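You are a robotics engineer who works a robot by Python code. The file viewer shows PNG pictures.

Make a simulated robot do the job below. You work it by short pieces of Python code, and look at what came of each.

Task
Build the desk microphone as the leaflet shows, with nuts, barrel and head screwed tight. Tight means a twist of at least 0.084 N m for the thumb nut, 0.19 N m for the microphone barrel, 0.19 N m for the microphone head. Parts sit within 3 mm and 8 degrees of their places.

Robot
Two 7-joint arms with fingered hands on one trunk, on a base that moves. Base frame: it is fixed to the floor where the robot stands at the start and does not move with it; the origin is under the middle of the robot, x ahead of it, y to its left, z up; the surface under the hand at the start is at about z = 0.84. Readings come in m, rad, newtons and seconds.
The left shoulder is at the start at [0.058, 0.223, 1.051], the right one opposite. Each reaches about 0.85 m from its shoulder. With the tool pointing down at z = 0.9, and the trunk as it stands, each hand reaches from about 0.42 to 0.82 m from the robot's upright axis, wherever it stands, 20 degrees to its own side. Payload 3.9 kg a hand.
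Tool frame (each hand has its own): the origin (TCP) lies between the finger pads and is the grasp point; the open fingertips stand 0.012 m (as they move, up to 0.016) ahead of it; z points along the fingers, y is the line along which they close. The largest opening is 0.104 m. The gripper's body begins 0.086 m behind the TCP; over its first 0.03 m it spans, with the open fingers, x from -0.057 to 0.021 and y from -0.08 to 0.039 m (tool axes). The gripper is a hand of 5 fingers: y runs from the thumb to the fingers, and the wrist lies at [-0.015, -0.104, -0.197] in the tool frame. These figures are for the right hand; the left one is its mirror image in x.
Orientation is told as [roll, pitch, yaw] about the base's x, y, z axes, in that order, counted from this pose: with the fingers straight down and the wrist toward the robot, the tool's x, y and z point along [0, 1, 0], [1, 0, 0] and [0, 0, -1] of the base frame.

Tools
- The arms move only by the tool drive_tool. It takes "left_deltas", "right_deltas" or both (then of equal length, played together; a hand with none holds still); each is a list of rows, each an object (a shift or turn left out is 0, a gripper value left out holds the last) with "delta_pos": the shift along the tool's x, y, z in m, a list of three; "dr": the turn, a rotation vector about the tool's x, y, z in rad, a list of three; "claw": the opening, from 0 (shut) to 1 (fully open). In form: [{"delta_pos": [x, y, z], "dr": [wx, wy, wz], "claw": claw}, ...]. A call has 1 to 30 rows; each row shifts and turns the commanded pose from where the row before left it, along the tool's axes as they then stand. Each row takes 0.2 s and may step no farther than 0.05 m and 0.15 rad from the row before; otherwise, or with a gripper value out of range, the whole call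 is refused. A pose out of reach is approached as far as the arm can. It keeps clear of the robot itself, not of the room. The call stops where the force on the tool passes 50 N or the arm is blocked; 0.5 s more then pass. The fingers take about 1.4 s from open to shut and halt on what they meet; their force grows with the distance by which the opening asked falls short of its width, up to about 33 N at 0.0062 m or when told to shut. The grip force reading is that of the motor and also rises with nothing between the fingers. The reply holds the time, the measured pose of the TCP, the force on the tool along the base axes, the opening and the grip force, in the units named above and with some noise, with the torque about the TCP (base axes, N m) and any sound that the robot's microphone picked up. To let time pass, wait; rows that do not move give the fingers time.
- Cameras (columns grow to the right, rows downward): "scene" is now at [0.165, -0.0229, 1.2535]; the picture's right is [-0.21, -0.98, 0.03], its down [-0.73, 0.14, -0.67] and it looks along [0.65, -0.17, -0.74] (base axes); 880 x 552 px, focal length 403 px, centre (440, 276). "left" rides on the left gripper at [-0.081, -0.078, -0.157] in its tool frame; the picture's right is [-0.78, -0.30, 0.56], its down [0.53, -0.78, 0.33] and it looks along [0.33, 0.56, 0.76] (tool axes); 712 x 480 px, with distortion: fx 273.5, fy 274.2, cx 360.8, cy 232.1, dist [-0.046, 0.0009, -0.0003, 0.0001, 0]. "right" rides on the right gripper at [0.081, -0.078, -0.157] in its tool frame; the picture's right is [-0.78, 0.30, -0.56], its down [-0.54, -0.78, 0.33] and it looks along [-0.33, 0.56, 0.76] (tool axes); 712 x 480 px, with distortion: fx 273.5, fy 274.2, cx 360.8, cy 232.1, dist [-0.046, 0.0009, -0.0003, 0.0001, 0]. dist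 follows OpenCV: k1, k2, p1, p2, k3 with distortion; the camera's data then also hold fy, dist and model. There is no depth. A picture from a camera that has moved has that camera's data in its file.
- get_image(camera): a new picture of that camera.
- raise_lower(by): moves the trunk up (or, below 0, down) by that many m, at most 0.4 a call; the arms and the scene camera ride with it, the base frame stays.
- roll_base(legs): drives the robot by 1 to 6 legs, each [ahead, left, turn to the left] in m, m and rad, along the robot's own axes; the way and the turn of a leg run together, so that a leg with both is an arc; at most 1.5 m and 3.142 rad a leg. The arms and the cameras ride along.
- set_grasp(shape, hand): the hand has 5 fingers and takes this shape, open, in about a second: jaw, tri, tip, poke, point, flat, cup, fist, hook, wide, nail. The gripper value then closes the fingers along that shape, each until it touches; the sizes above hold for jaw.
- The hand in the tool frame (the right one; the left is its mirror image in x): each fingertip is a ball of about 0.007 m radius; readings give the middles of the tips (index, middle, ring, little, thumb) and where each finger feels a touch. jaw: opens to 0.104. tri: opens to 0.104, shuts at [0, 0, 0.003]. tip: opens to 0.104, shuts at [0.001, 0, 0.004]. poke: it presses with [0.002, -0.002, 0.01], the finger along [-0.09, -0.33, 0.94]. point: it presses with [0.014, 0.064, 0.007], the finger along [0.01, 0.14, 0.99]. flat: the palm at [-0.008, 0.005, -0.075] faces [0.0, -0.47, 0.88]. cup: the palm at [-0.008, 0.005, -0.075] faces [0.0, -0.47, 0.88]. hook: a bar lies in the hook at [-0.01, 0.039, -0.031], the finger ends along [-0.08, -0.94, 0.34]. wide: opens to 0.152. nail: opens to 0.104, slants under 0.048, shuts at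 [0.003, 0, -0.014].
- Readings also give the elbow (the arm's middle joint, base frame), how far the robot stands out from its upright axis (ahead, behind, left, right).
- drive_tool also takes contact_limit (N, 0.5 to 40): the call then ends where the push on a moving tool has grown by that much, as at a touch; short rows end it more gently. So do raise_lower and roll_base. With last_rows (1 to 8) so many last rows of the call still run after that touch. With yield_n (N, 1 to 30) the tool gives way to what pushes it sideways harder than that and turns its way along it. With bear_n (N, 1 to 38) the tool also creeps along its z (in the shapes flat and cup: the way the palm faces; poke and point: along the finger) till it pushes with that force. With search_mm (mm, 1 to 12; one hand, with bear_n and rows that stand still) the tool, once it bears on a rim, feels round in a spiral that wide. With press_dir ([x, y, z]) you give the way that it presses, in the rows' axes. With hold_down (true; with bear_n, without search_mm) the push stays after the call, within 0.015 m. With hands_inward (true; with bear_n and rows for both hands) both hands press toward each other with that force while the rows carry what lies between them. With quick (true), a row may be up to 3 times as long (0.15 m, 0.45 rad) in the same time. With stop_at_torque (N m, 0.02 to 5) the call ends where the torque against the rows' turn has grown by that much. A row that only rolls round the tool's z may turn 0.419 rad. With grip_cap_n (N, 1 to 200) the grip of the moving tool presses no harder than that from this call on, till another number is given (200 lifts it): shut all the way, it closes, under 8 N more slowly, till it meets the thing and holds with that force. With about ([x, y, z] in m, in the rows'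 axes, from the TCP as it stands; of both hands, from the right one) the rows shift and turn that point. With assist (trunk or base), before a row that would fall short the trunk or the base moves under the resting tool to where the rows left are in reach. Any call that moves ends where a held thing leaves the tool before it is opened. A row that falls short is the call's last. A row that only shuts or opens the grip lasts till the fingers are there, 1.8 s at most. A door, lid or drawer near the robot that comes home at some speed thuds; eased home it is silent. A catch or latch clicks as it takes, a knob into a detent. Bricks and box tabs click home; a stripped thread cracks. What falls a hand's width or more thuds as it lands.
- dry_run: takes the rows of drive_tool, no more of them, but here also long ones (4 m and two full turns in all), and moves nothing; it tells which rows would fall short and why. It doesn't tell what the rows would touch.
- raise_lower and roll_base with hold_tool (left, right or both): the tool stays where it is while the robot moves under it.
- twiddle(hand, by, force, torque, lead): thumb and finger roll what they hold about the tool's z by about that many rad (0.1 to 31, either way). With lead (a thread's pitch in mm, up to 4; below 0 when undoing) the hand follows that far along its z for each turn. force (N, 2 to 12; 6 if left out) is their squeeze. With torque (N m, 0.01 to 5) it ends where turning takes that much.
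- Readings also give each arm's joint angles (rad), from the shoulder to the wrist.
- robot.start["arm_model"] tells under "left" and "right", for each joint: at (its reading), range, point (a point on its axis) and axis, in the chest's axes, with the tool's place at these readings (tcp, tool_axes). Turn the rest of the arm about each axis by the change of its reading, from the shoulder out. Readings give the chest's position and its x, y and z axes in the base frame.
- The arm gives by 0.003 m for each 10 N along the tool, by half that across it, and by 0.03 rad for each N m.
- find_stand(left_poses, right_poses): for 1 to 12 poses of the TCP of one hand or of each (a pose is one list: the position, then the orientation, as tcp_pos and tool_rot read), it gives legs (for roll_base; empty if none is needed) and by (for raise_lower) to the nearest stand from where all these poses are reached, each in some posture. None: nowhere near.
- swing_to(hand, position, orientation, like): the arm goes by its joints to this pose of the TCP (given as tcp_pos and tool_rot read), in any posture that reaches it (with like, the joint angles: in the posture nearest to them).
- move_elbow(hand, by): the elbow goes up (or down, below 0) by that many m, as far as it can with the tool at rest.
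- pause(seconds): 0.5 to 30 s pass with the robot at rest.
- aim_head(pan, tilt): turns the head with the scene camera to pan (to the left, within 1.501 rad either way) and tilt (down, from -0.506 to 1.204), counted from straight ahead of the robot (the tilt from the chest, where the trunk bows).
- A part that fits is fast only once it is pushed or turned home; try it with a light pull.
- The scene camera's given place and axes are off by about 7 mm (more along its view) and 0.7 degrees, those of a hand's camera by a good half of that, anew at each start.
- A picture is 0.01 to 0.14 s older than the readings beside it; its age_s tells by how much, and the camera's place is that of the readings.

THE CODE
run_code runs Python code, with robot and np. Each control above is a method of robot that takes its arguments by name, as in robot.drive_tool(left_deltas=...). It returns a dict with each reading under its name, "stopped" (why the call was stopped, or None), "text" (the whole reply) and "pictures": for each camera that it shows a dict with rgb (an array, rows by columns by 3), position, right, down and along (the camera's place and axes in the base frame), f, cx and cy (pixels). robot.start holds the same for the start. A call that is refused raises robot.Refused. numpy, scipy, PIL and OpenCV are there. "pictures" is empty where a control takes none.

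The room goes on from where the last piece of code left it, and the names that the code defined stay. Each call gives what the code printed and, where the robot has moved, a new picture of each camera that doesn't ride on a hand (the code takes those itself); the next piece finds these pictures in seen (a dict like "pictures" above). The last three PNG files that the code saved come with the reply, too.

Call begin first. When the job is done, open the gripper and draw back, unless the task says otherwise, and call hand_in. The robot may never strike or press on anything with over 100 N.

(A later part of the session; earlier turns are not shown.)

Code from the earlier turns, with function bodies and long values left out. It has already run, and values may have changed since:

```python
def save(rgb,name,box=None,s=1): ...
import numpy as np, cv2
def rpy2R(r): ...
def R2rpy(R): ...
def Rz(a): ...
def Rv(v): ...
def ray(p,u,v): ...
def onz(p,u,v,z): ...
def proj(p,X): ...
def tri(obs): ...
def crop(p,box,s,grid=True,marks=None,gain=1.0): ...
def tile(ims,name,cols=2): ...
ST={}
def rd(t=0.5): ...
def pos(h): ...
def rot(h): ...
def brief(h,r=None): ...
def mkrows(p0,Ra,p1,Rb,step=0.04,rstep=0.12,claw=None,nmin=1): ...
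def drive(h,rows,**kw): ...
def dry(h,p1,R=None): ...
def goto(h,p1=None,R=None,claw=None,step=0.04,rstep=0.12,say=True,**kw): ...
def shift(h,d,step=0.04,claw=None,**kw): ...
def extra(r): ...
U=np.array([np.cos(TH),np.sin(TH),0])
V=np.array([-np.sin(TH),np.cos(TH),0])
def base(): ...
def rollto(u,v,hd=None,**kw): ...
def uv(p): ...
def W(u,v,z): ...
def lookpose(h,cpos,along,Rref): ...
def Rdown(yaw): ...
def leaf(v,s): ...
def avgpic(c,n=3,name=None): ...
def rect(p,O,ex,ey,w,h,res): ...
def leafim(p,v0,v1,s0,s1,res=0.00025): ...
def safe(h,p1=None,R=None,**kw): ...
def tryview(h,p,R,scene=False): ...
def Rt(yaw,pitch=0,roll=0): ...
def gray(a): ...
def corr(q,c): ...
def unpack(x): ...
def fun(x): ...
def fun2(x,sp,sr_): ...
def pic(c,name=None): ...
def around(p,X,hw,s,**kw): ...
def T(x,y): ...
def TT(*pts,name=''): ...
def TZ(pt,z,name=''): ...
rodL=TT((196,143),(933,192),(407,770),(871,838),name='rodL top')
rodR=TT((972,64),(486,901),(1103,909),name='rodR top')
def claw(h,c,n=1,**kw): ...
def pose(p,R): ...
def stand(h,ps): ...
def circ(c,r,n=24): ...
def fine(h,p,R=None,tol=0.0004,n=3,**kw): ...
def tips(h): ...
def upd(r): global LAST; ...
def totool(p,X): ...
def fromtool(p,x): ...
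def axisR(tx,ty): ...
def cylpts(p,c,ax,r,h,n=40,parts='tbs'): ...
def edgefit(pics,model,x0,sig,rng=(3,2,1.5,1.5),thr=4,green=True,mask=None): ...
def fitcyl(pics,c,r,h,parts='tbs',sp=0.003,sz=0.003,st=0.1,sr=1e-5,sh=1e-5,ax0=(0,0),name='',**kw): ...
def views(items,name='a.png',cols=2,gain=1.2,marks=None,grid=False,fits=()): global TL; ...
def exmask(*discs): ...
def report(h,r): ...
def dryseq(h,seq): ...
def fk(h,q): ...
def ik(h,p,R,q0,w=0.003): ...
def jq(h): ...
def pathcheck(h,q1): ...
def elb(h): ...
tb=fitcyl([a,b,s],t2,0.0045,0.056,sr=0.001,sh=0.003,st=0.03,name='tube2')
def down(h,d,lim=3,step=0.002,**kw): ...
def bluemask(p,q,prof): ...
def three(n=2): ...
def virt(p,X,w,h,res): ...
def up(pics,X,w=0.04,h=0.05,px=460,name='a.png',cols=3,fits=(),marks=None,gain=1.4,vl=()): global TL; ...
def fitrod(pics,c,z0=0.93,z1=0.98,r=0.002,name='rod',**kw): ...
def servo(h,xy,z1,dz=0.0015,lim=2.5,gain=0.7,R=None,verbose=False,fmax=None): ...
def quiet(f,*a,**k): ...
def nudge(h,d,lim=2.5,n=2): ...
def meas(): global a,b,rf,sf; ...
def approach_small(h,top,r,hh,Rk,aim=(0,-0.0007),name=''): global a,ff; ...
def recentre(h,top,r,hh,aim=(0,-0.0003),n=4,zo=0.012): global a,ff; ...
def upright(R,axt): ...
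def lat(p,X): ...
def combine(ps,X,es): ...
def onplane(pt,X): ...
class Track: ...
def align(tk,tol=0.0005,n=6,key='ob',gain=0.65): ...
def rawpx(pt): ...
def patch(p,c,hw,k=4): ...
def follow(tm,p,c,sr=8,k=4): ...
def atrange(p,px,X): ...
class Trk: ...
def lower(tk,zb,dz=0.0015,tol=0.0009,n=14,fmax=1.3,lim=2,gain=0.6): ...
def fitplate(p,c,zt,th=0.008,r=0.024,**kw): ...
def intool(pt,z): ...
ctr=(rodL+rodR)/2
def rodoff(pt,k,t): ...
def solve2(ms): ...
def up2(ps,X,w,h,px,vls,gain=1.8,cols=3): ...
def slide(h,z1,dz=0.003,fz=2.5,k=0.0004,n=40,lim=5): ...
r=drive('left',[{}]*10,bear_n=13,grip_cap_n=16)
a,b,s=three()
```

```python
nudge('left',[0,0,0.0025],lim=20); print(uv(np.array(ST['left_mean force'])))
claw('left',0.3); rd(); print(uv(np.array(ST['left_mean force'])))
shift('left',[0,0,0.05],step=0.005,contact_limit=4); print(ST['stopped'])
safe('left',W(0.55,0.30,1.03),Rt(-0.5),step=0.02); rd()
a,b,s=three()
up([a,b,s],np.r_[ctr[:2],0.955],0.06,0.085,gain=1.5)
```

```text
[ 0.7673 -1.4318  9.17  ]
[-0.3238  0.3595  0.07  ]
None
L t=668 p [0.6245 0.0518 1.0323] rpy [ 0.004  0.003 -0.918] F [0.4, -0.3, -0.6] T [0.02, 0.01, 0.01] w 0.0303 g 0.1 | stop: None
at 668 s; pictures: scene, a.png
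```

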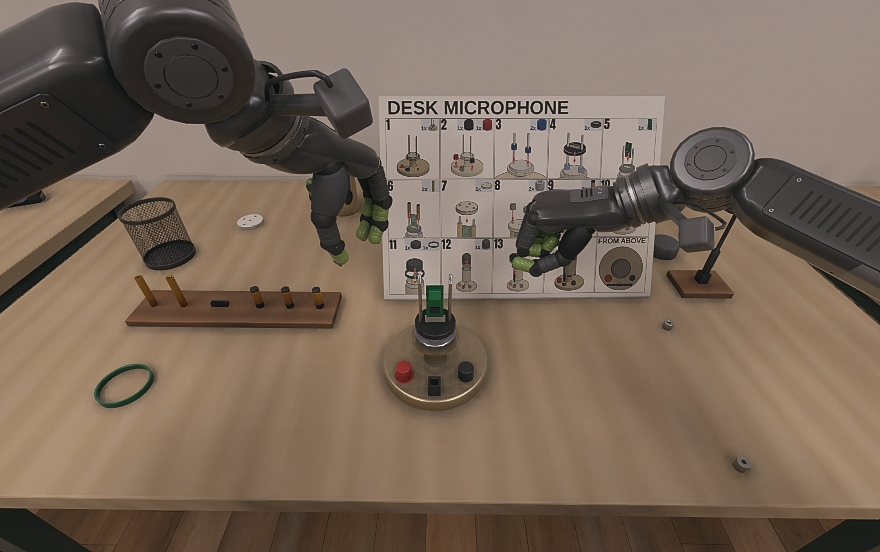

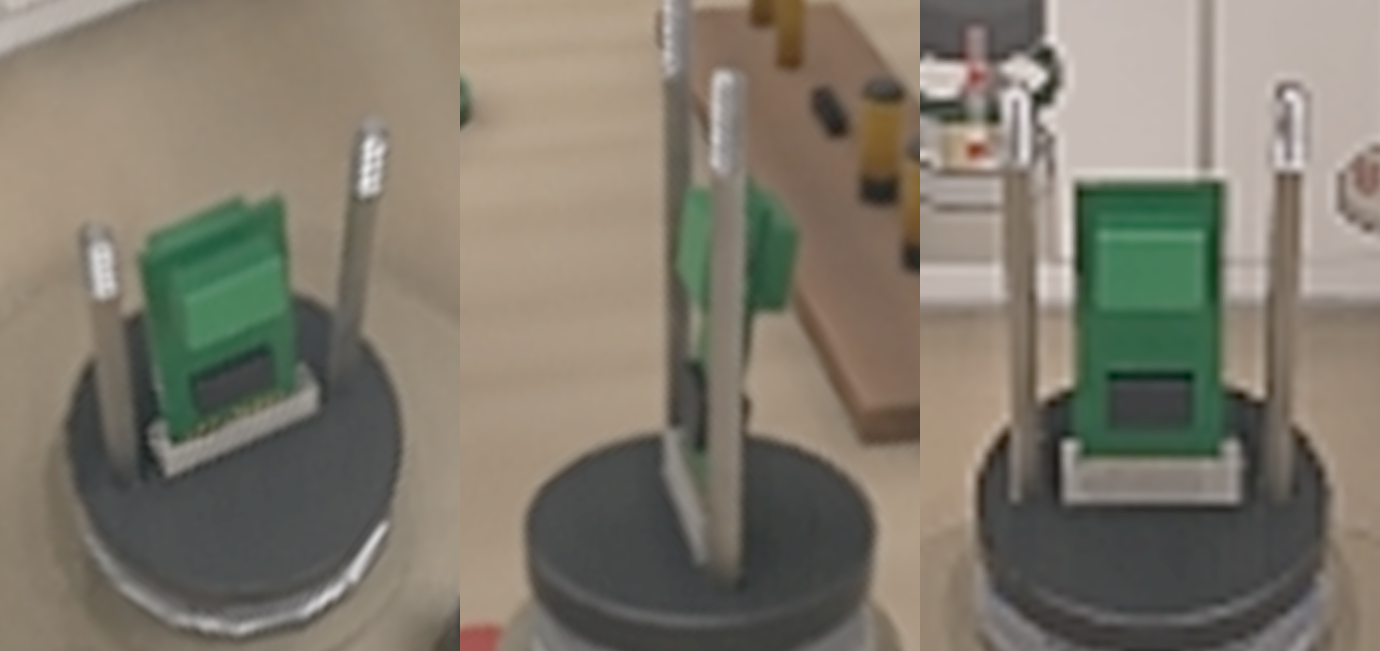

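```python
q1=TT((142,255),(1077,184),name='tl'); q2=TT((280,195),(1225,183),name='tr')
TT((96,232),(1016,92),name='rodL tip'); TT((374,126),(1292,92),name='rodR tip')
TT((172,442),(1082,453),name='left at socket'); TT((297,392),(1220,453),name='right at socket')
TT((165,475),(1063,502),name='socket bottom left front'); TT((319,408),(1242,502),name='socket bottom right front')
up([b],np.r_[ctr[:2],0.95],0.07,0.09,px=700,gain=1.8,vl=[ctr+0.001*U])
```

```text
tl [0.5465 0.2264 0.9755] [0.0003, 0.0003]
tr [0.5473 0.2076 0.9752] [0.0003, 0.0003]
rodL tip [0.5415 0.2334 0.9945] [0.0002, 0.0002]
rodR tip [0.5405 0.1996 0.9956] [0.0002, 0.0002]
left at socket [0.5391 0.2266 0.9347] [0.0008, 0.0008]
right at socket [0.5383 0.208  0.9357] [0.0006, 0.0006]
socket bottom left front [0.5378 0.2288 0.9269] [0.0003, 0.0003]
socket bottom right front [0.538  0.2046 0.927 ] [0.0003, 0.0003]
at 668 s; pictures: a.png
```

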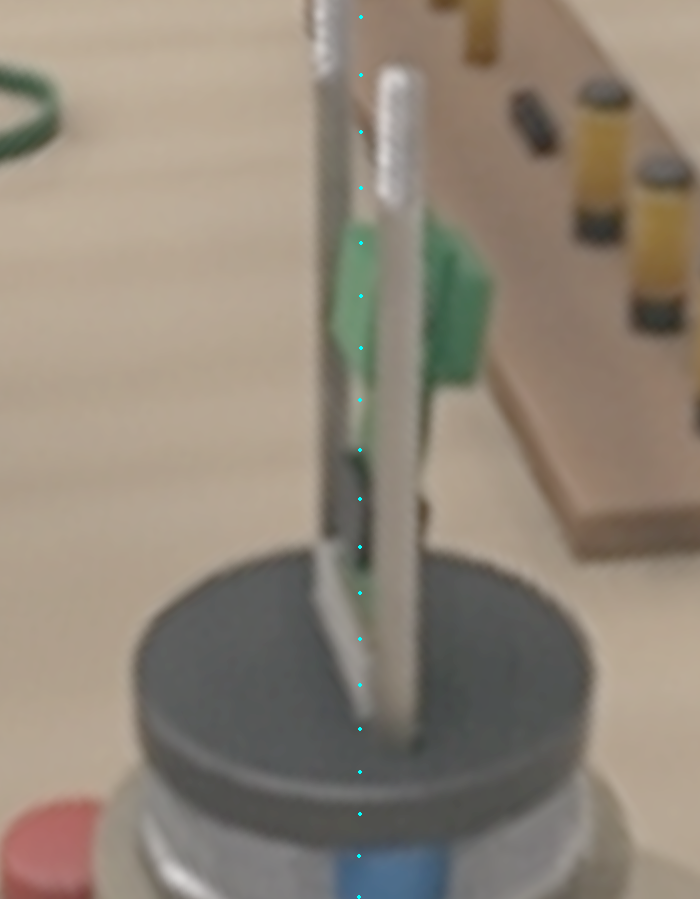

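```python
Rk=Rt(-0.02); g=np.r_[ctr[:2],0.971]+0.002*U-0.0005*V
safe('left',g+[0,0,0.05],Rk,step=0.02,say=False); fine('left',g+[0,0,0.035],Rk,tol=0.0007,n=2)
goto('left',g,Rk,step=0.004,contact_limit=3); fine('left',g,Rk,tol=0.0007,n=2,contact_limit=3)
a,b,s=three(1)
claw('left',0,grip_cap_n=14); rd(); tips('left'); print(uv(np.array(ST['left_mean force'])))
a2,b2,s2=three()
up([a,b2,s2],np.r_[ctr[:2],0.96],0.06,0.08,gain=1.5,vl=[ctr+0.001*U])
```

```text
L t=672 p [ 0.584  -0.0239  1.0053] rpy [ 0.004 -0.003 -0.445] F [0.0, 0.7, -0.4] T [0.0, -0.01, -0.01] w 0.0303 g 0.1 | stop: None
L t=674 p [ 0.5836 -0.0225  0.9715] rpy [ 0.    -0.002 -0.438] F [0.6, 0.0, -0.4] T [0.03, 0.0, 0.0] w 0.0303 g 0.0 | stop: None
L t=676 p [ 0.586  -0.0236  0.973 ] rpy [-0.003  0.008 -0.438] F [-1.3, 0.7, -0.2] T [0.01, 0.04, -0.02] w 0.0303 g 0.1 | stop: None
tips [[-7.8, 6.5, 3.4], [9.6, 11.2, 3.8], [0.2, -9.4, 1.9]] w 0.0069 g 13.7 ['left_touch: [[-0.0069, 0.0035, 0.0031], [0.0092, 0.0056, 0.0035], -, -, [-0.0002, -0.0041, 0.0035]]']
[-0.6337 -0.4456  0.01  ]
at 678 s; pictures: scene, a.png
```

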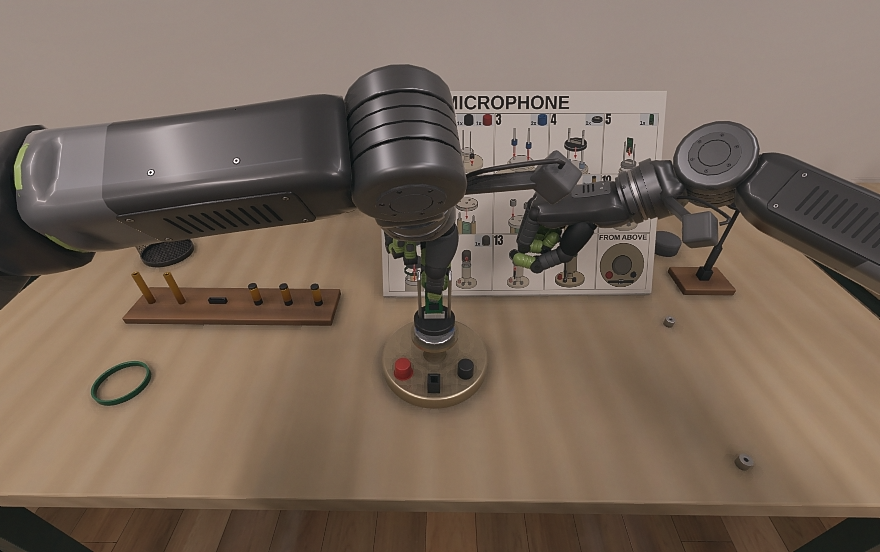

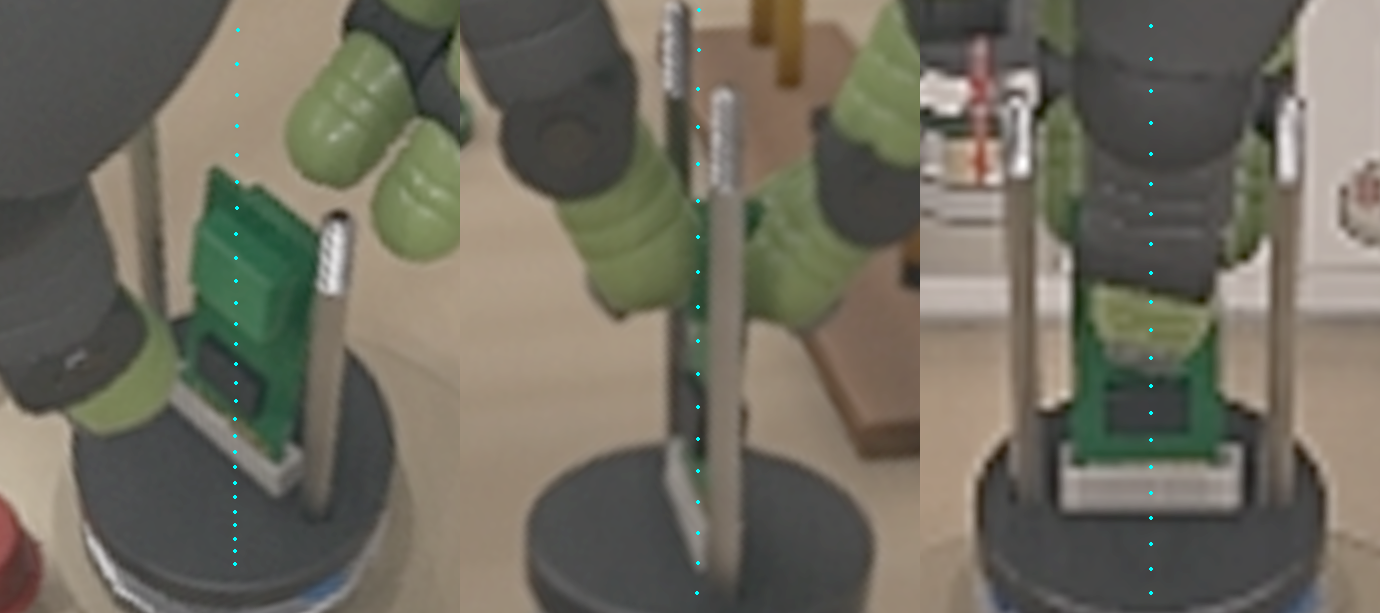

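```python
nudge('left',-0.0022*U,lim=4); print(uv(pos('left')),uv(np.array(ST['left_mean force'])))
b1=avgpic('right',2)
r=drive('left',[{}]*8,bear_n=10,grip_cap_n=24); report('left',r); tips('left')
r=drive('left',[{}]*8,bear_n=20); report('left',r); tips('left')
a2,b2,s2=three()
up([b1,b2,s2],np.r_[ctr[:2],0.955],0.05,0.07,gain=1.7,vl=[ctr+0.001*U])
```

```text
[0.5432 0.2145 0.9716] [0.198  0.0223 0.91  ]
None []
at [0.5429 0.2148 0.9699] rpy [-0.003  0.    -0.439] F [ 0.5  0.3 10. ] w 0.0044 g 23.9
tips [[-7.2, 5.6, 3.0], [7.5, 10.3, 4.3], [0.9, -8.8, 2.3]] w 0.0044 g 23.9 ['left_touch: [[-0.0058, 0.0042, 0.0041], [0.0075, 0.0066, 0.0045], -, -, [0.0007, -0.0046, 0.0032]]']
None []
at [0.5444 0.2161 0.9684] rpy [-0.008 -0.004 -0.434] F [ 0.2  3.7 20.1] w 0.0036 g 23.7
tips [[-10.1, 4.8, 2.9], [4.6, 10.0, 4.3], [-1.5, -10.0, 1.1]] w 0.0036 g 23.7 ['left_touch: [[-0.0086, 0.002, 0.0032], [0.005, 0.0069, 0.0035], -, -, [-0.0008, -0.0049, 0.0028]]']
at 684 s; pictures: scene, a.png
```

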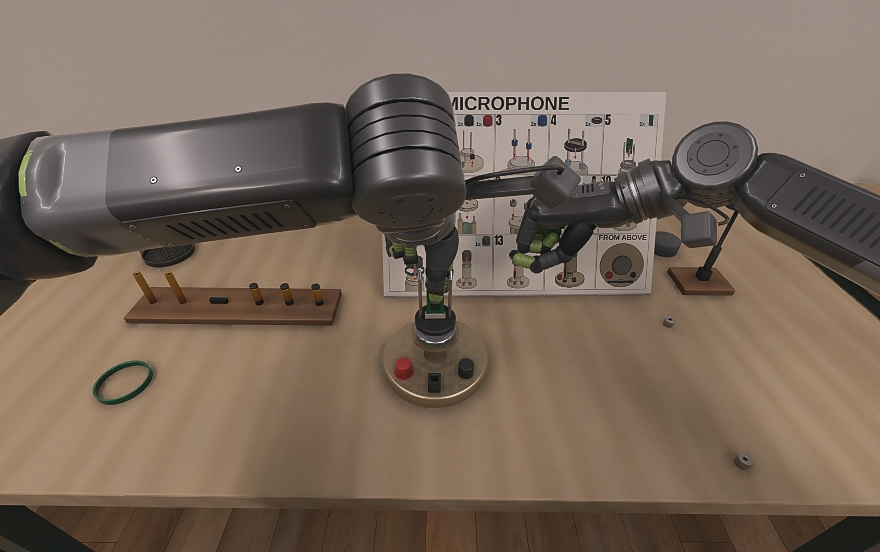

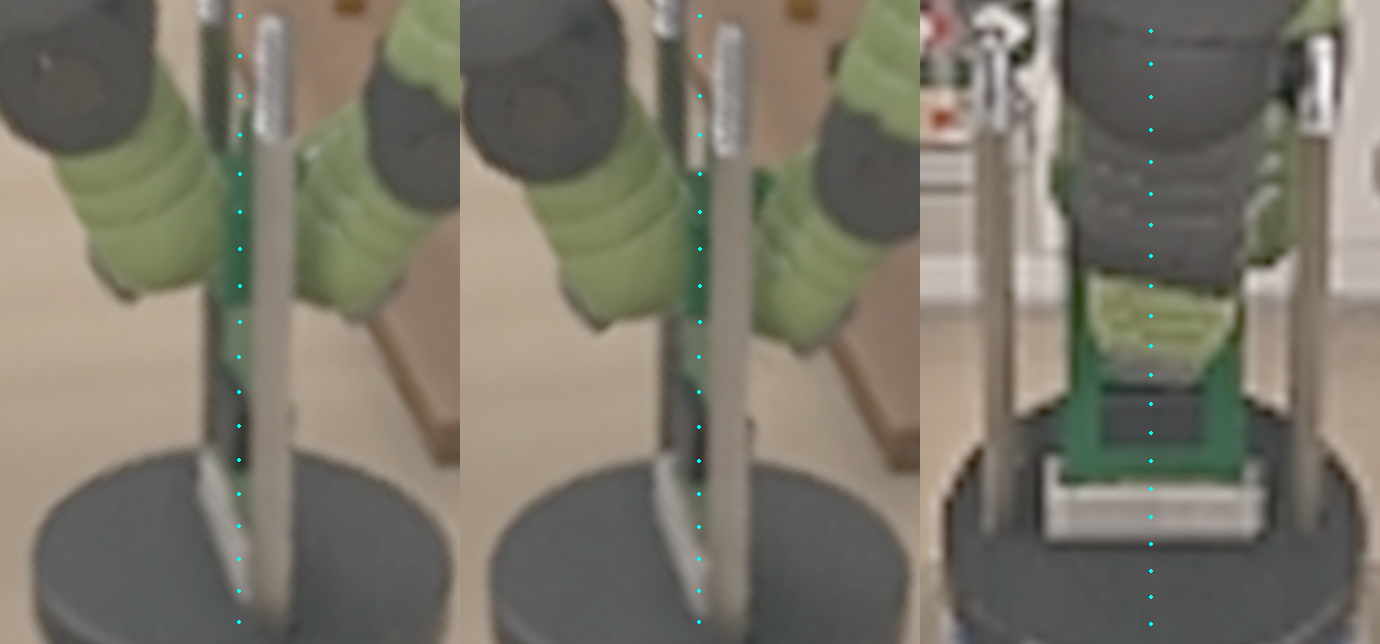

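```python
r=drive('left',[{}]*8,bear_n=2,grip_cap_n=6); report('left',r)
F=np.array(ST['left_mean force']); nudge('left',0.0004*F*[1,1,0]-0.0013*U,lim=5); print(uv(pos('left')),uv(np.array(ST['left_mean force']))); tips('left')
a2,b2,s2=three()
up([a2,b2,s2],np.r_[ctr[:2],0.96],0.05,0.07,gain=1.7,vl=[ctr+0.001*U+0.01*V])
```

```text
None []
at [0.5432 0.2155 0.9709] rpy [-0.002  0.004 -0.437] F [-0.2 -0.1  2.8] w 0.0049 g 5.8
[0.5423 0.215  0.9709] [ 0.404  -0.5646  4.2   ]
tips [[-8.0, 7.0, 4.0], [8.9, 11.0, 4.7], [1.4, -10.6, 2.1]] w 0.0041 g 5.6 ['left_touch: [[-0.0061, 0.0026, 0.0027], [0.0089, 0.006, 0.0046], -, -, [0.0011, -0.005, 0.0027]]']
at 688 s; pictures: scene, a.png
```

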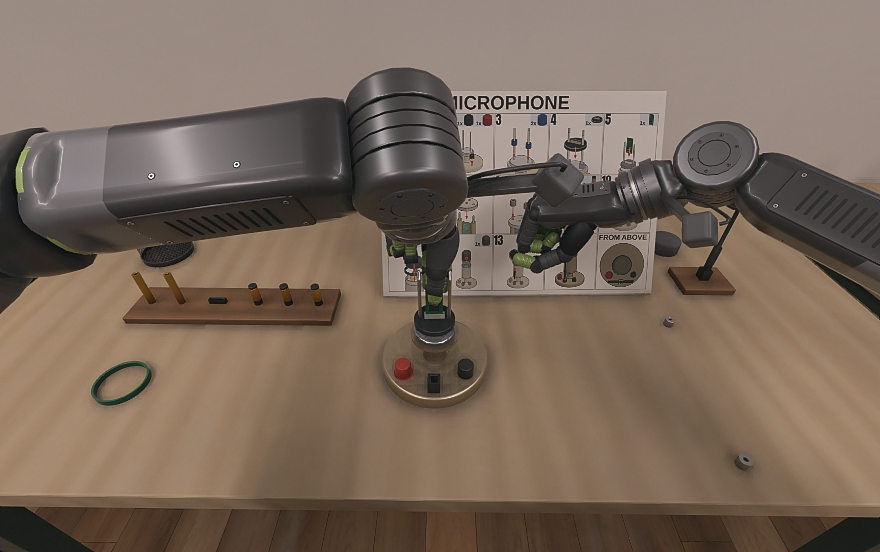

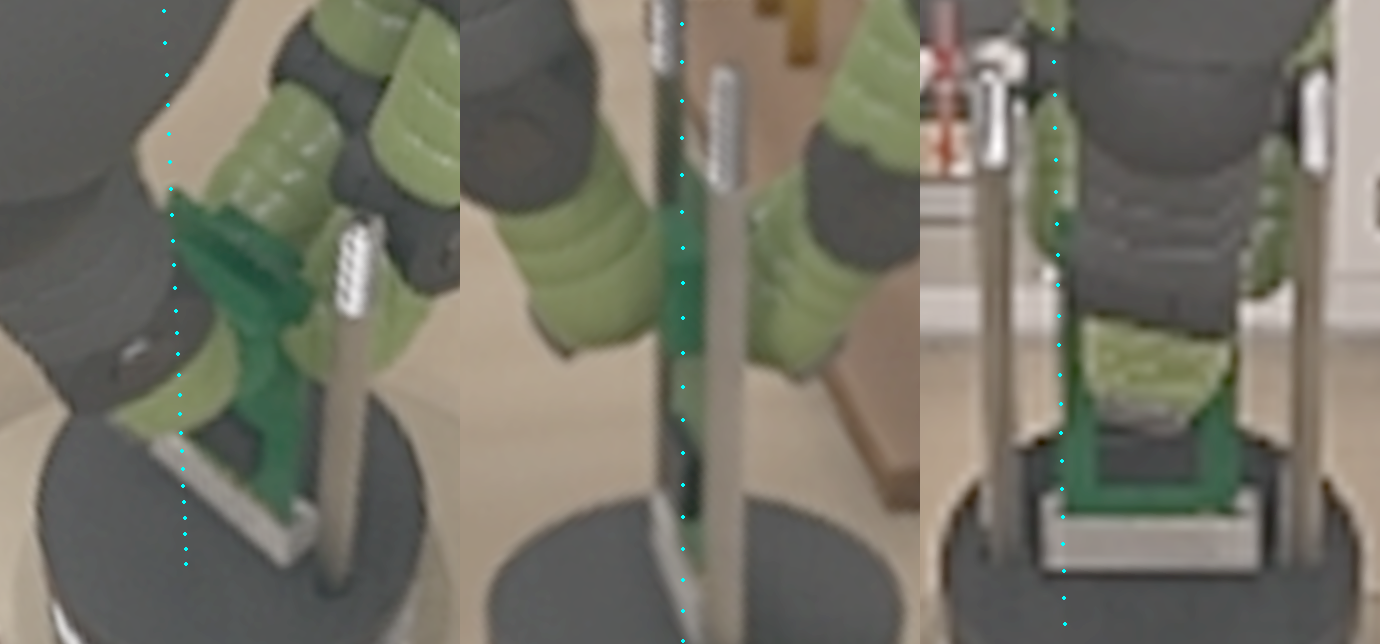

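```python
r=drive('left',[{}]*5,bear_n=1); report('left',r)
drive('left',[{'claw':c} for c in (0.05,0.05,0.085,0.085,0.12,0.12,0.16,0.2,0.25,0.3,0.3)]); rd(1)
b1=avgpic('right',2)
shift('left',[0,0,0.05],step=0.005,contact_limit=4); print(ST['stopped']); rd(1)
a2,b2,s2=three()
up([b1,b2,s2],np.r_[ctr[:2],0.96],0.05,0.07,gain=1.7,vl=[ctr+0.001*U])
```

```text
None []
at [0.5423 0.215  0.9712] rpy [-0.002  0.004 -0.437] F [ 0.4 -0.3  1.3] w 0.0049 g 6.2
None
at 696 s; pictures: scene, a.png
```

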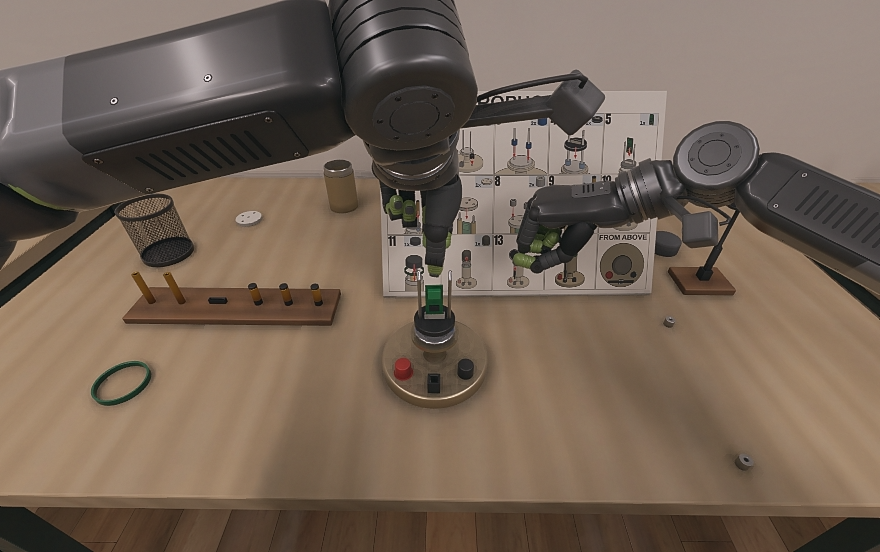

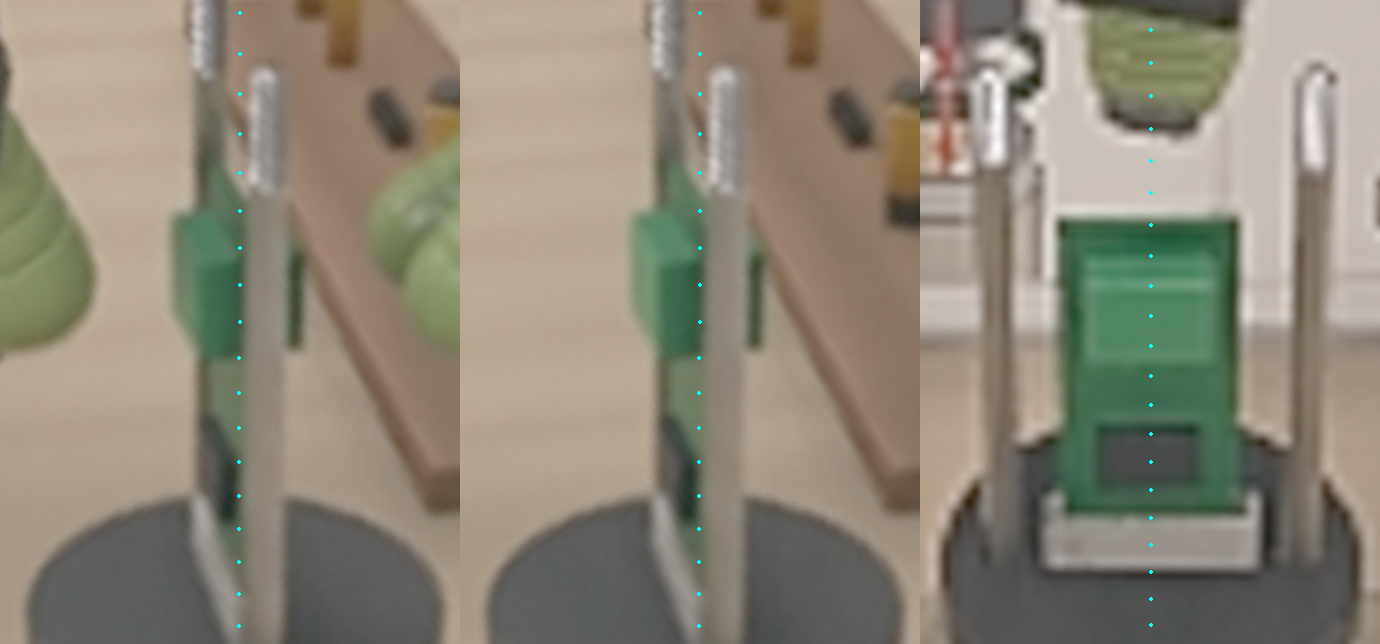

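```python
safe('left',W(0.58,0.40,1.04),Rt(0),step=0.03,say=False)
upd(robot.set_grasp(shape='tip',hand='left')); claw('left',0.24)
Rk=Rt(0); tt=tb['top']
safe('left',np.r_[tt[:2],0.97],Rk,step=0.03,say=False); fine('left',np.r_[tt[:2],0.925],Rk,step=0.01,tol=0.001,n=2); a=avgpic('left',2); s=avgpic('scene',2)
def brassmask(p,q,prof): return np.ones(len(q),bool)
tf=fitcyl([a,s],tt,0.0046,0.052,sr=0.0005,sh=0.002,st=0.02,name='tube2',parts='sb',rng=(4,3,2,1.5))
up([a,s],tt-[0,0,0.02],0.06,0.08,fits=[tf],gain=1.5,marks=circ(tf['top'],tf['r'],12))
```

```text
L t=704 p [0.835  0.285  0.9695] rpy [ 0.003  0.    -0.414] F [0.1, 0.5, 0.6] T [0.0, -0.04, 0.01] w 0.025 g 0.1 | stop: None
  off by 0.0044 m 0.005 rad
L t=706 p [0.8342 0.2761 0.9243] rpy [ 0.004  0.    -0.424] F [-0.7, -0.6, 0.4] T [-0.04, 0.01, 0.0] w 0.025 g 0.1 | stop: None
  off by 0.0048 m 0.007 rad
L t=708 p [0.8321 0.2814 0.9271] rpy [-0.003  0.004 -0.42 ] F [0.8, 0.3, -0.3] T [-0.02, -0.03, 0.07] w 0.025 g 0.0 | stop: None
tube2 top [0.6464 0.5938 0.9024] bot [0.6491 0.5964 0.8504] lean(u,v) deg [-3.  -2.9] r 0.0048 h 0.0521 {'n': [68, 68], 'inl': 133, 'med': 0.1}
at 707 s; pictures: scene, a.png
```

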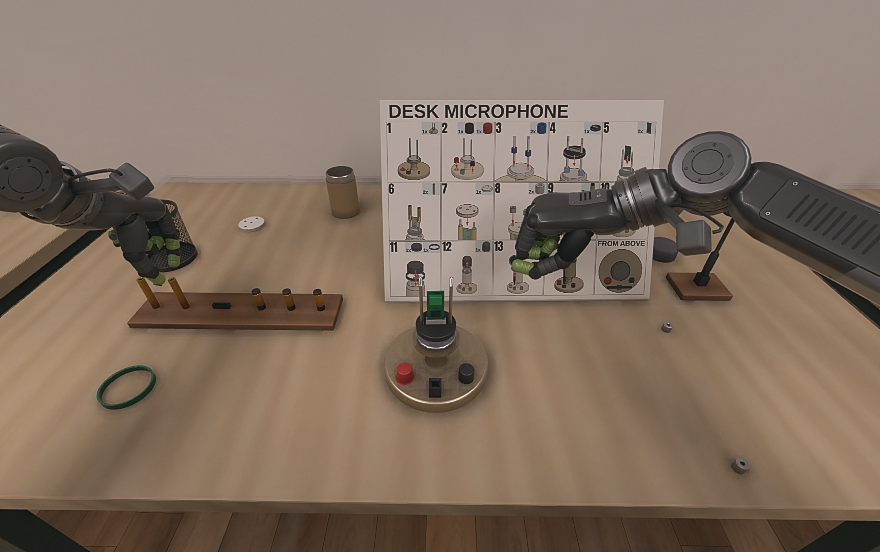

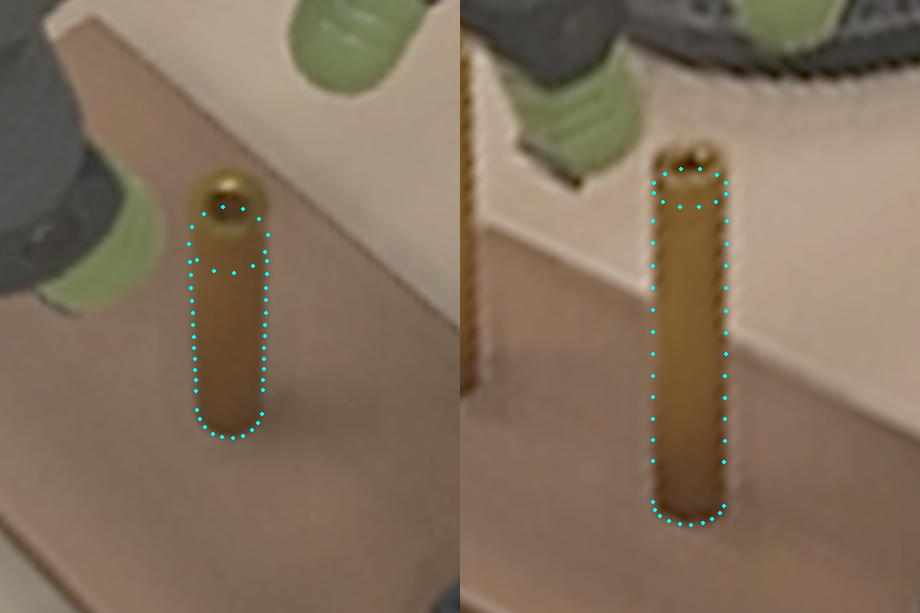

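```python
tt=TT((228,205),(690,163),name='top'); TT((230,408),(690,503),name='bot')
def centre_top(h,top,r,hh,aim=(0,-0.0005),n=4,parts='ts'):
    global a,ff
    ff=dict(top=top)
    for i in range(n):
        a=avgpic(h,2)
        ff=quiet(fitcyl,[a],np.r_[ff['top'][:2],top[2]],r,hh,sr=0.0001,sz=0.0001,sh=1e-5,st=1e-4,parts=parts,rng=(3,2,1.5)); t=totool(a,ff['top']); print(' in tool',(t*1000).round(1),'r %.4f'%ff['r'])
        e=t[:2]-np.array(aim)
        if (abs(e[0])<0.0006 and abs(e[1])<0.001) or i==n-1: break
        nudge(h,rot(h)@np.r_[0.7*e,0])
goto('left',np.r_[tt[:2],tt[2]+0.012],Rk,step=0.005,contact_limit=3,say=False); rd()
goto('left',np.r_[tt[:2],tt[2]-0.003],Rk,step=0.003,contact_limit=3,say=False); rd()
centre_top('left',tt,0.0047,0.03); tips('left')
views([(a,ff['top'],(40,35),7)],fits=[ff],gain=1.5,marks=[fromtool(a,t) for t in ST['left_fingertips']])
```

```text
top [0.6494 0.5966 0.9037] [0.0002, 0.0002]
bot [0.6493 0.5963 0.8503] [0.0001, 0.0001]
 in tool [-2.  -0.7 -4.4] r 0.0048
 in tool [-1.3 -3.4 -2.9] r 0.0048
 in tool [-0.4 -0.6 -3.2] r 0.0047
tips [[0.3, 18.9, 4.3], [9.2, -3.6, -47.2], [0.1, -20.0, 2.4]] w 0.025 g 0.0 []
at 713 s; pictures: scene, a.png
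```

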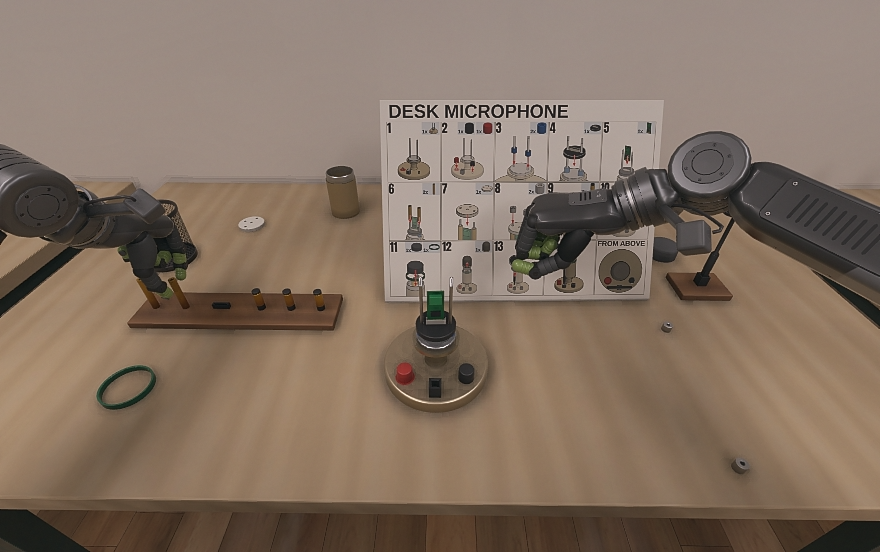

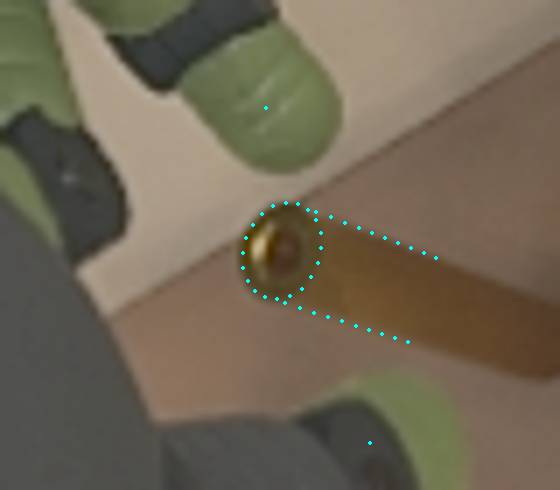

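```python
claw('left',0,grip_cap_n=6); rd(); tips('left'); print(uv(np.array(ST['left_mean force'])))
r=shift('left',[0,0,0.012],step=0.002,contact_limit=3); report('left',r); a=avgpic('left',2); s=avgpic('scene',2)
r=shift('left',[0,0,0.03],step=0.003,contact_limit=3); report('left',r); tips('left'); b=avgpic('left',2); s2=avgpic('scene',2)
up([a,s,s2],tt-[0,0,0.01],0.07,0.11,gain=1.5)
```

```text
tips [[-1.3, 10.6, 4.3], [9.0, -3.2, -54.9], [-0.1, -11.0, 2.6]] w 0.007 g 3.1 ['left_touch: [[0.0006, 0.0063, 0.004], -, -, -, [-0.0003, -0.0053, 0.0032]]']
[0.3828 0.2466 0.11  ]
None []
at [0.6482 0.5946 0.9149] rpy [ 0.002 -0.002 -0.418] F [-0.4  0.1 -0.1] w 0.0062 g 3.2
None []
at [0.6486 0.5939 0.9442] rpy [ 0.002 -0.002 -0.418] F [-0.1  0.  -0.3] w 0.0062 g 2.6
tips [[-1.3, 10.6, 4.3], [8.7, -2.8, -53.8], [-0.9, -9.9, 2.9]] w 0.0062 g 2.6 ['left_touch: [[0.0, 0.0054, 0.0038], -, -, -, [-0.0008, -0.0034, 0.0032]]']
at 721 s; pictures: scene, a.png
```

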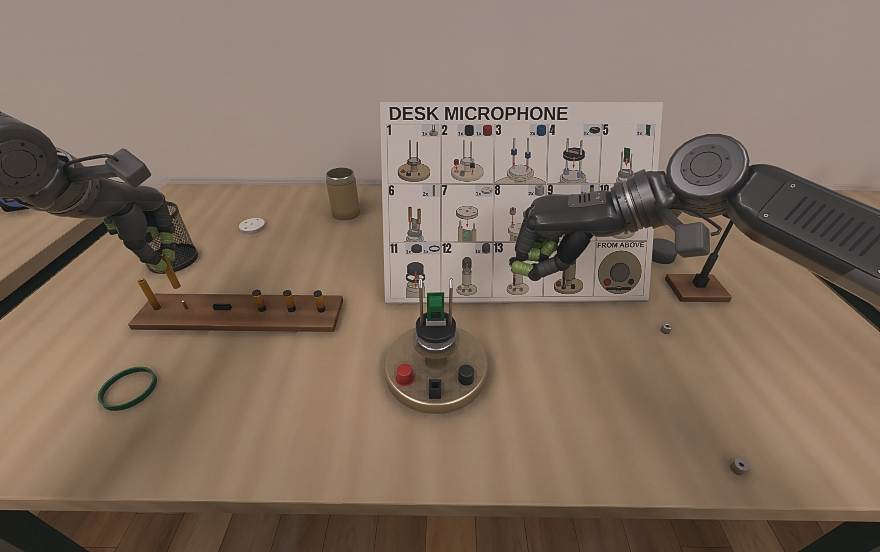

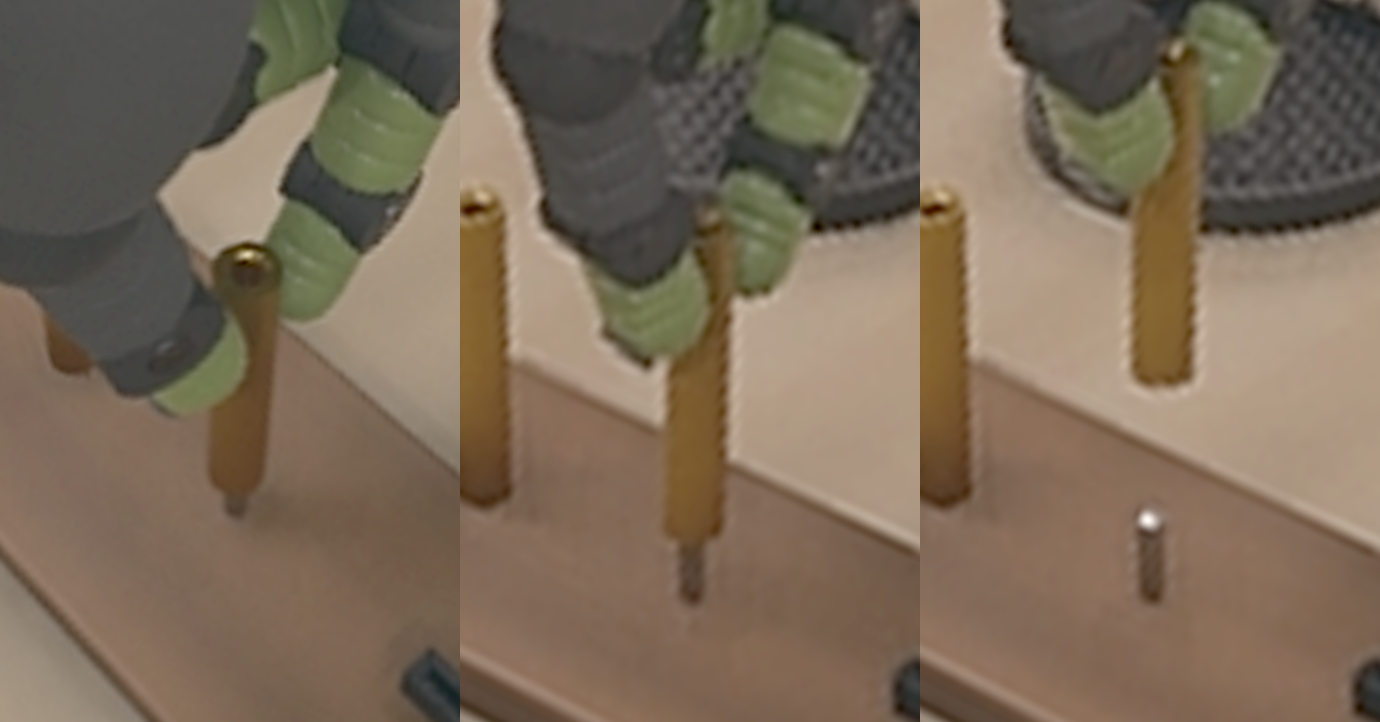

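```python
Rk=Rt(-0.1)
safe('left',np.r_[pos('left')[:2],1.03],step=0.012,say=False)
safe('left',W(0.57,0.36,1.07),Rk,step=0.02,say=False)
safe('left',np.r_[rodL[:2],1.07],Rk,step=0.015,say=False)
fine('left',np.r_[rodL[:2],1.056],Rk,step=0.005,tol=0.001,n=2,contact_limit=3); tips('left')
a,b,s=three()
up([a,b,s],np.r_[rodL[:2],1.02],0.055,0.095,gain=1.5,vl=[rodL])
```

```text
L t=732 p [ 0.5907 -0.0065  1.0549] rpy [-0.007 -0.005 -0.516] F [0.5, -0.2, -0.7] T [0.0, 0.05, 0.02] w 0.0054 g 6.2 | stop: None
tips [[-1.1, 10.2, 3.6], [7.4, -2.8, -59.6], [-0.1, -9.3, 2.4]] w 0.0054 g 6.2 ['left_touch: [[-0.0002, 0.0048, 0.004], -, -, -, [-0.001, -0.0037, 0.0031]]']
at 732 s; pictures: scene, a.png
```

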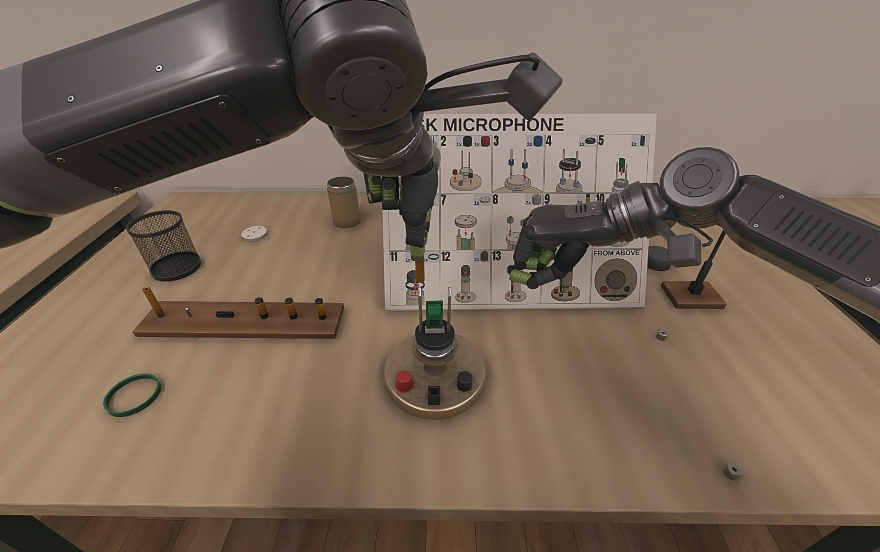

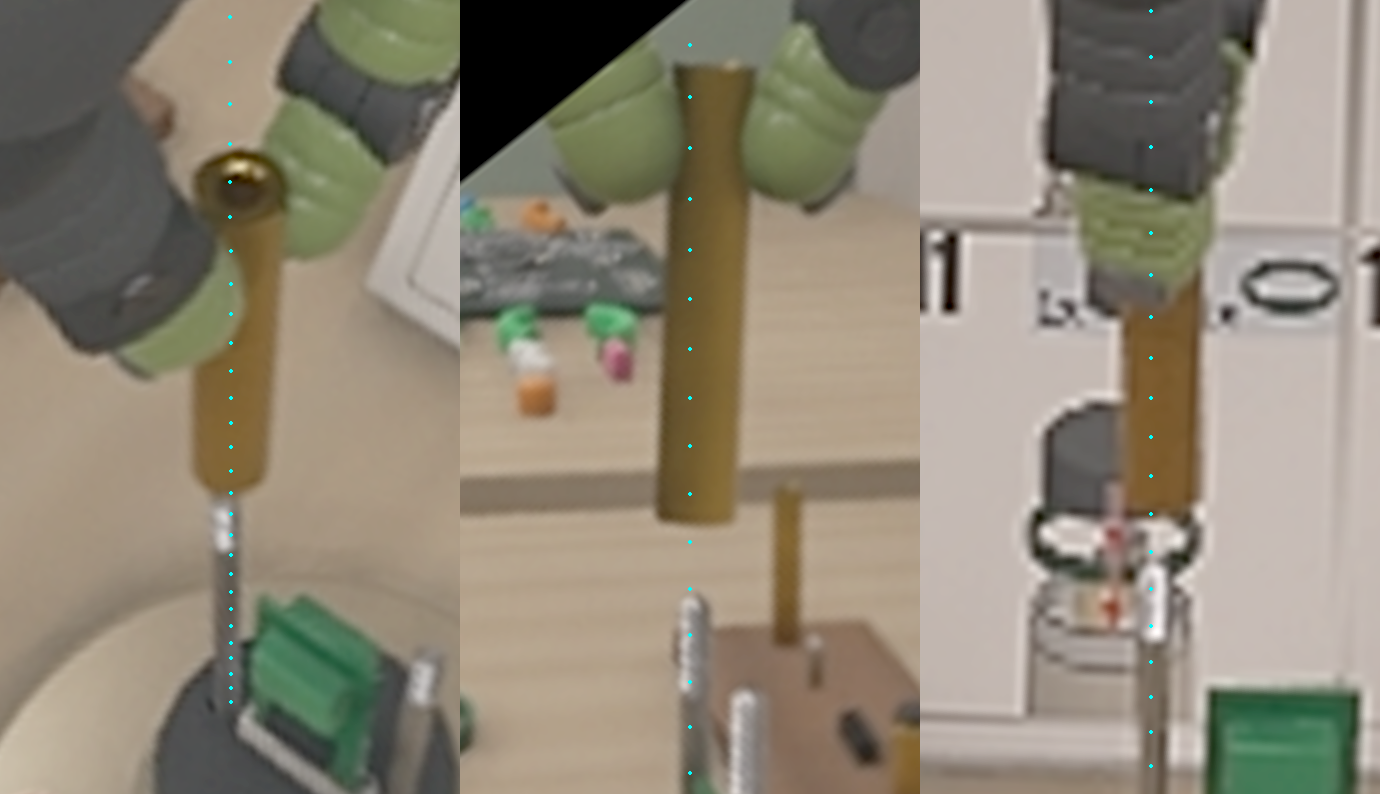

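```python
tk=Trk('left',[(a,rawpx((230,455)),7,rawpx((230,465))),(b,rawpx((697,490)),7,rawpx((696,518)))],rodL,zr=(0.974,0.990))
p0=pos('left'); Rk=Rv(-0.04*V)@rot('left'); piv=np.array([0,0,0.05]); 
goto('left',p0+rot('left')@piv-Rk@piv,Rk,say=False); rd(); tk.last=pos('left')
tk.meas(); align(tk,0.0006,4); lower(tk,0.9975,n=10); tk.show(h=0.06)
```

```text
off [ 1.  -0.9] zb 1.0048 [0.99, 0.99] tcp [ 541.8  233.7 1055.2] F [-0.   0.2 -0.5] w 0.0064
off [1.9 1.3] zb 1.0047 [0.99, 0.99] tcp [ 541.8  233.4 1055.2] F [ 0.1  0.3 -0.4] w 0.0064
off [0.7 1.4] zb 1.0045 [0.97, 0.99] tcp [ 540.1  234.5 1055.5] F [ 0.1  0.3 -0.3] w 0.0064
off [-1.2 -1.7] zb 1.0039 [0.94, 0.97] tcp [ 538.5  232.  1055.7] F [ 0.4 -0.1 -0.2] w 0.0064
off [-0.2 -1.2] zb 1.0042 [0.96, 0.98] tcp [ 540.4  233.7 1055.6] F [ 0.2 -0.4 -0.3] w 0.0064
off [0.6 1.4] zb 1.0044 [0.97, 0.98] tcp [ 540.2  233.9 1054.7] F [ 0.1 -0.2 -0.4] w 0.0064
off [-0.4 -0.6] zb 1.0048 [0.95, 0.99] tcp [ 539.   233.4 1055. ] F [-0.1  0.1 -0.5] w 0.0064
off [-0.5  0.2] zb 1.0032 [0.94, 0.95] tcp [ 539.7  233.2 1053. ] F [ 0.1  0.3 -0.3] w 0.0064
off [-0.1  0.3] zb 1.0017 [0.92, 0.91] tcp [ 538.3  233.2 1052.5] F [0.5 0.3 0.1] w 0.0064
off [-0.5  0. ] zb 0.9992 [0.94, 0.89] tcp [ 538.6  232.9 1051.8] F [ 0.   0.2 -0.5] w 0.0064
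off [-0.4 -0.3] zb 0.9981 [0.94, 0.9] tcp [ 538.7  232.4 1048.8] F [0.1 0.2 0.1] w 0.0064
off [-0.   0.8] zb 0.9976 [0.94, 0.89] tcp [ 539.   233.2 1048.3] F [ 0.3  0.1 -0.2] w 0.0064
off [0.1 1.1] zb 0.9960 [0.93, 0.81] tcp [ 540.   233.6 1046.5] F [-0.1 -0.3 -0.1] w 0.0064
end None
at 748 s; pictures: scene, a.png
```

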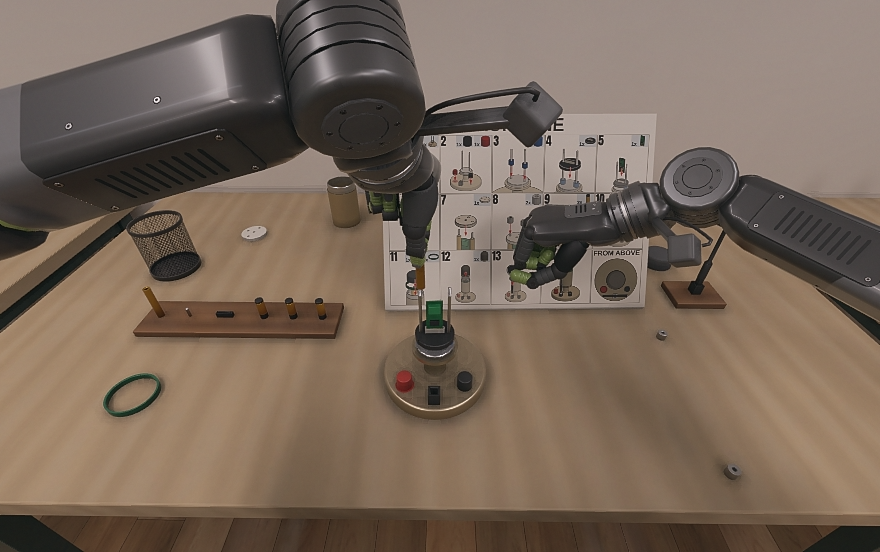

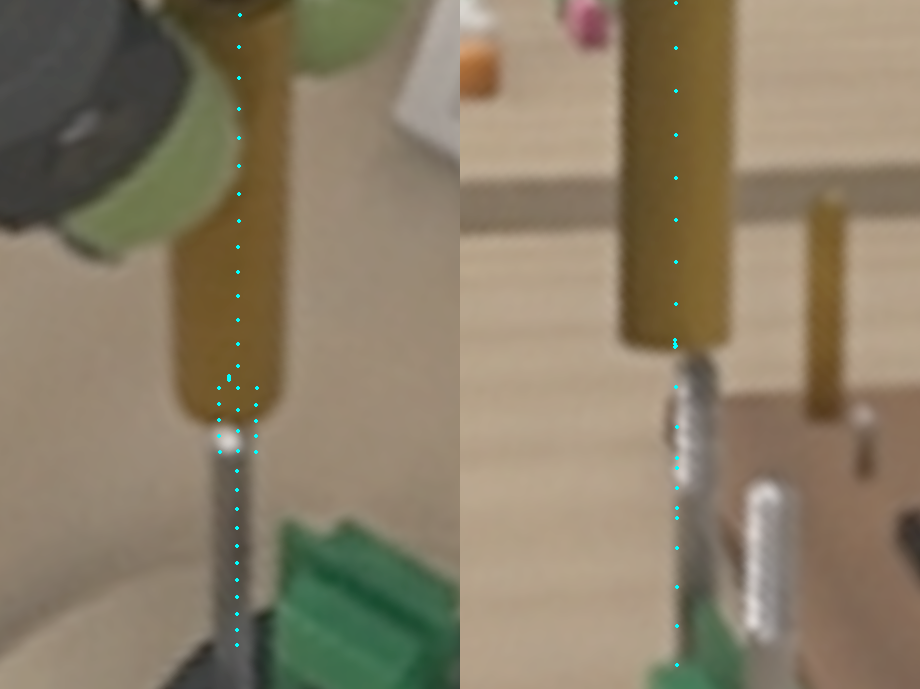

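```python
class Trk2(Trk):
    """targets: per camera either a z range (edge fit of the rod) or (picture, patch centre, half width, anchor)"""
    def settargets(s,tg):
        s.tg=[dict(zr=t) if len(t)==2 else dict(tm=patch(t[0],t[1],t[2]),c=np.array(t[1],float),d=np.array(t[3])-np.array(t[1]),X=atrange(t[0],t[1],s.rod)) for t in tg]; return s
    def target(s,p):
        t=s.tg[[c['cam'] for c in s.c].index(p['cam'])]
        if 'zr' in t:
            r=quiet(fitrod,[p],t.get('at',s.rod),*t['zr'],r=s.rr,rng=(3,2,1.5,1.5)); return r
        t['c'],mx=follow(t['tm'],p,proj(p,t['X']),4); A=atrange(p,t['c']+t['d'],s.rod)
        if mx<0.8: print('  target match',round(mx,2))
        return dict(top=A,pts=lambda p:np.array([A]))
P=tk.P
tg=[(0.95,0.975),(P[1],rawpx((770,540)),6,rawpx((696,400)))]
tk=Trk2('left',[(P[0],rawpx((230,360)),6,rawpx((229,378))),(P[1],rawpx((676,290)),6,rawpx((675,345)))],rodL).settargets(tg)
nudge('left',[0,0,0.001]); tk.meas(); align(tk,0.0006,5); tk.show(h=0.05)
```

```text
off [-1.7 -2.5] zb 0.9963 [0.98, 0.99] tcp [ 538.9  233.2 1048.3] F [ 0.1 -0.4 -0.4] w 0.0064
off [-0.1 -0.6] zb 0.9968 [0.99, 0.99] tcp [ 541.8  234.2 1046.7] F [ 0.5 -0.2 -0.2] w 0.0064
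off [0.1 0.5] zb 0.9969 [0.99, 0.99] tcp [ 541.   236.8 1047.7] F [-0.5  0.3 -0.2] w 0.0064
at 752 s; pictures: scene, a.png
```

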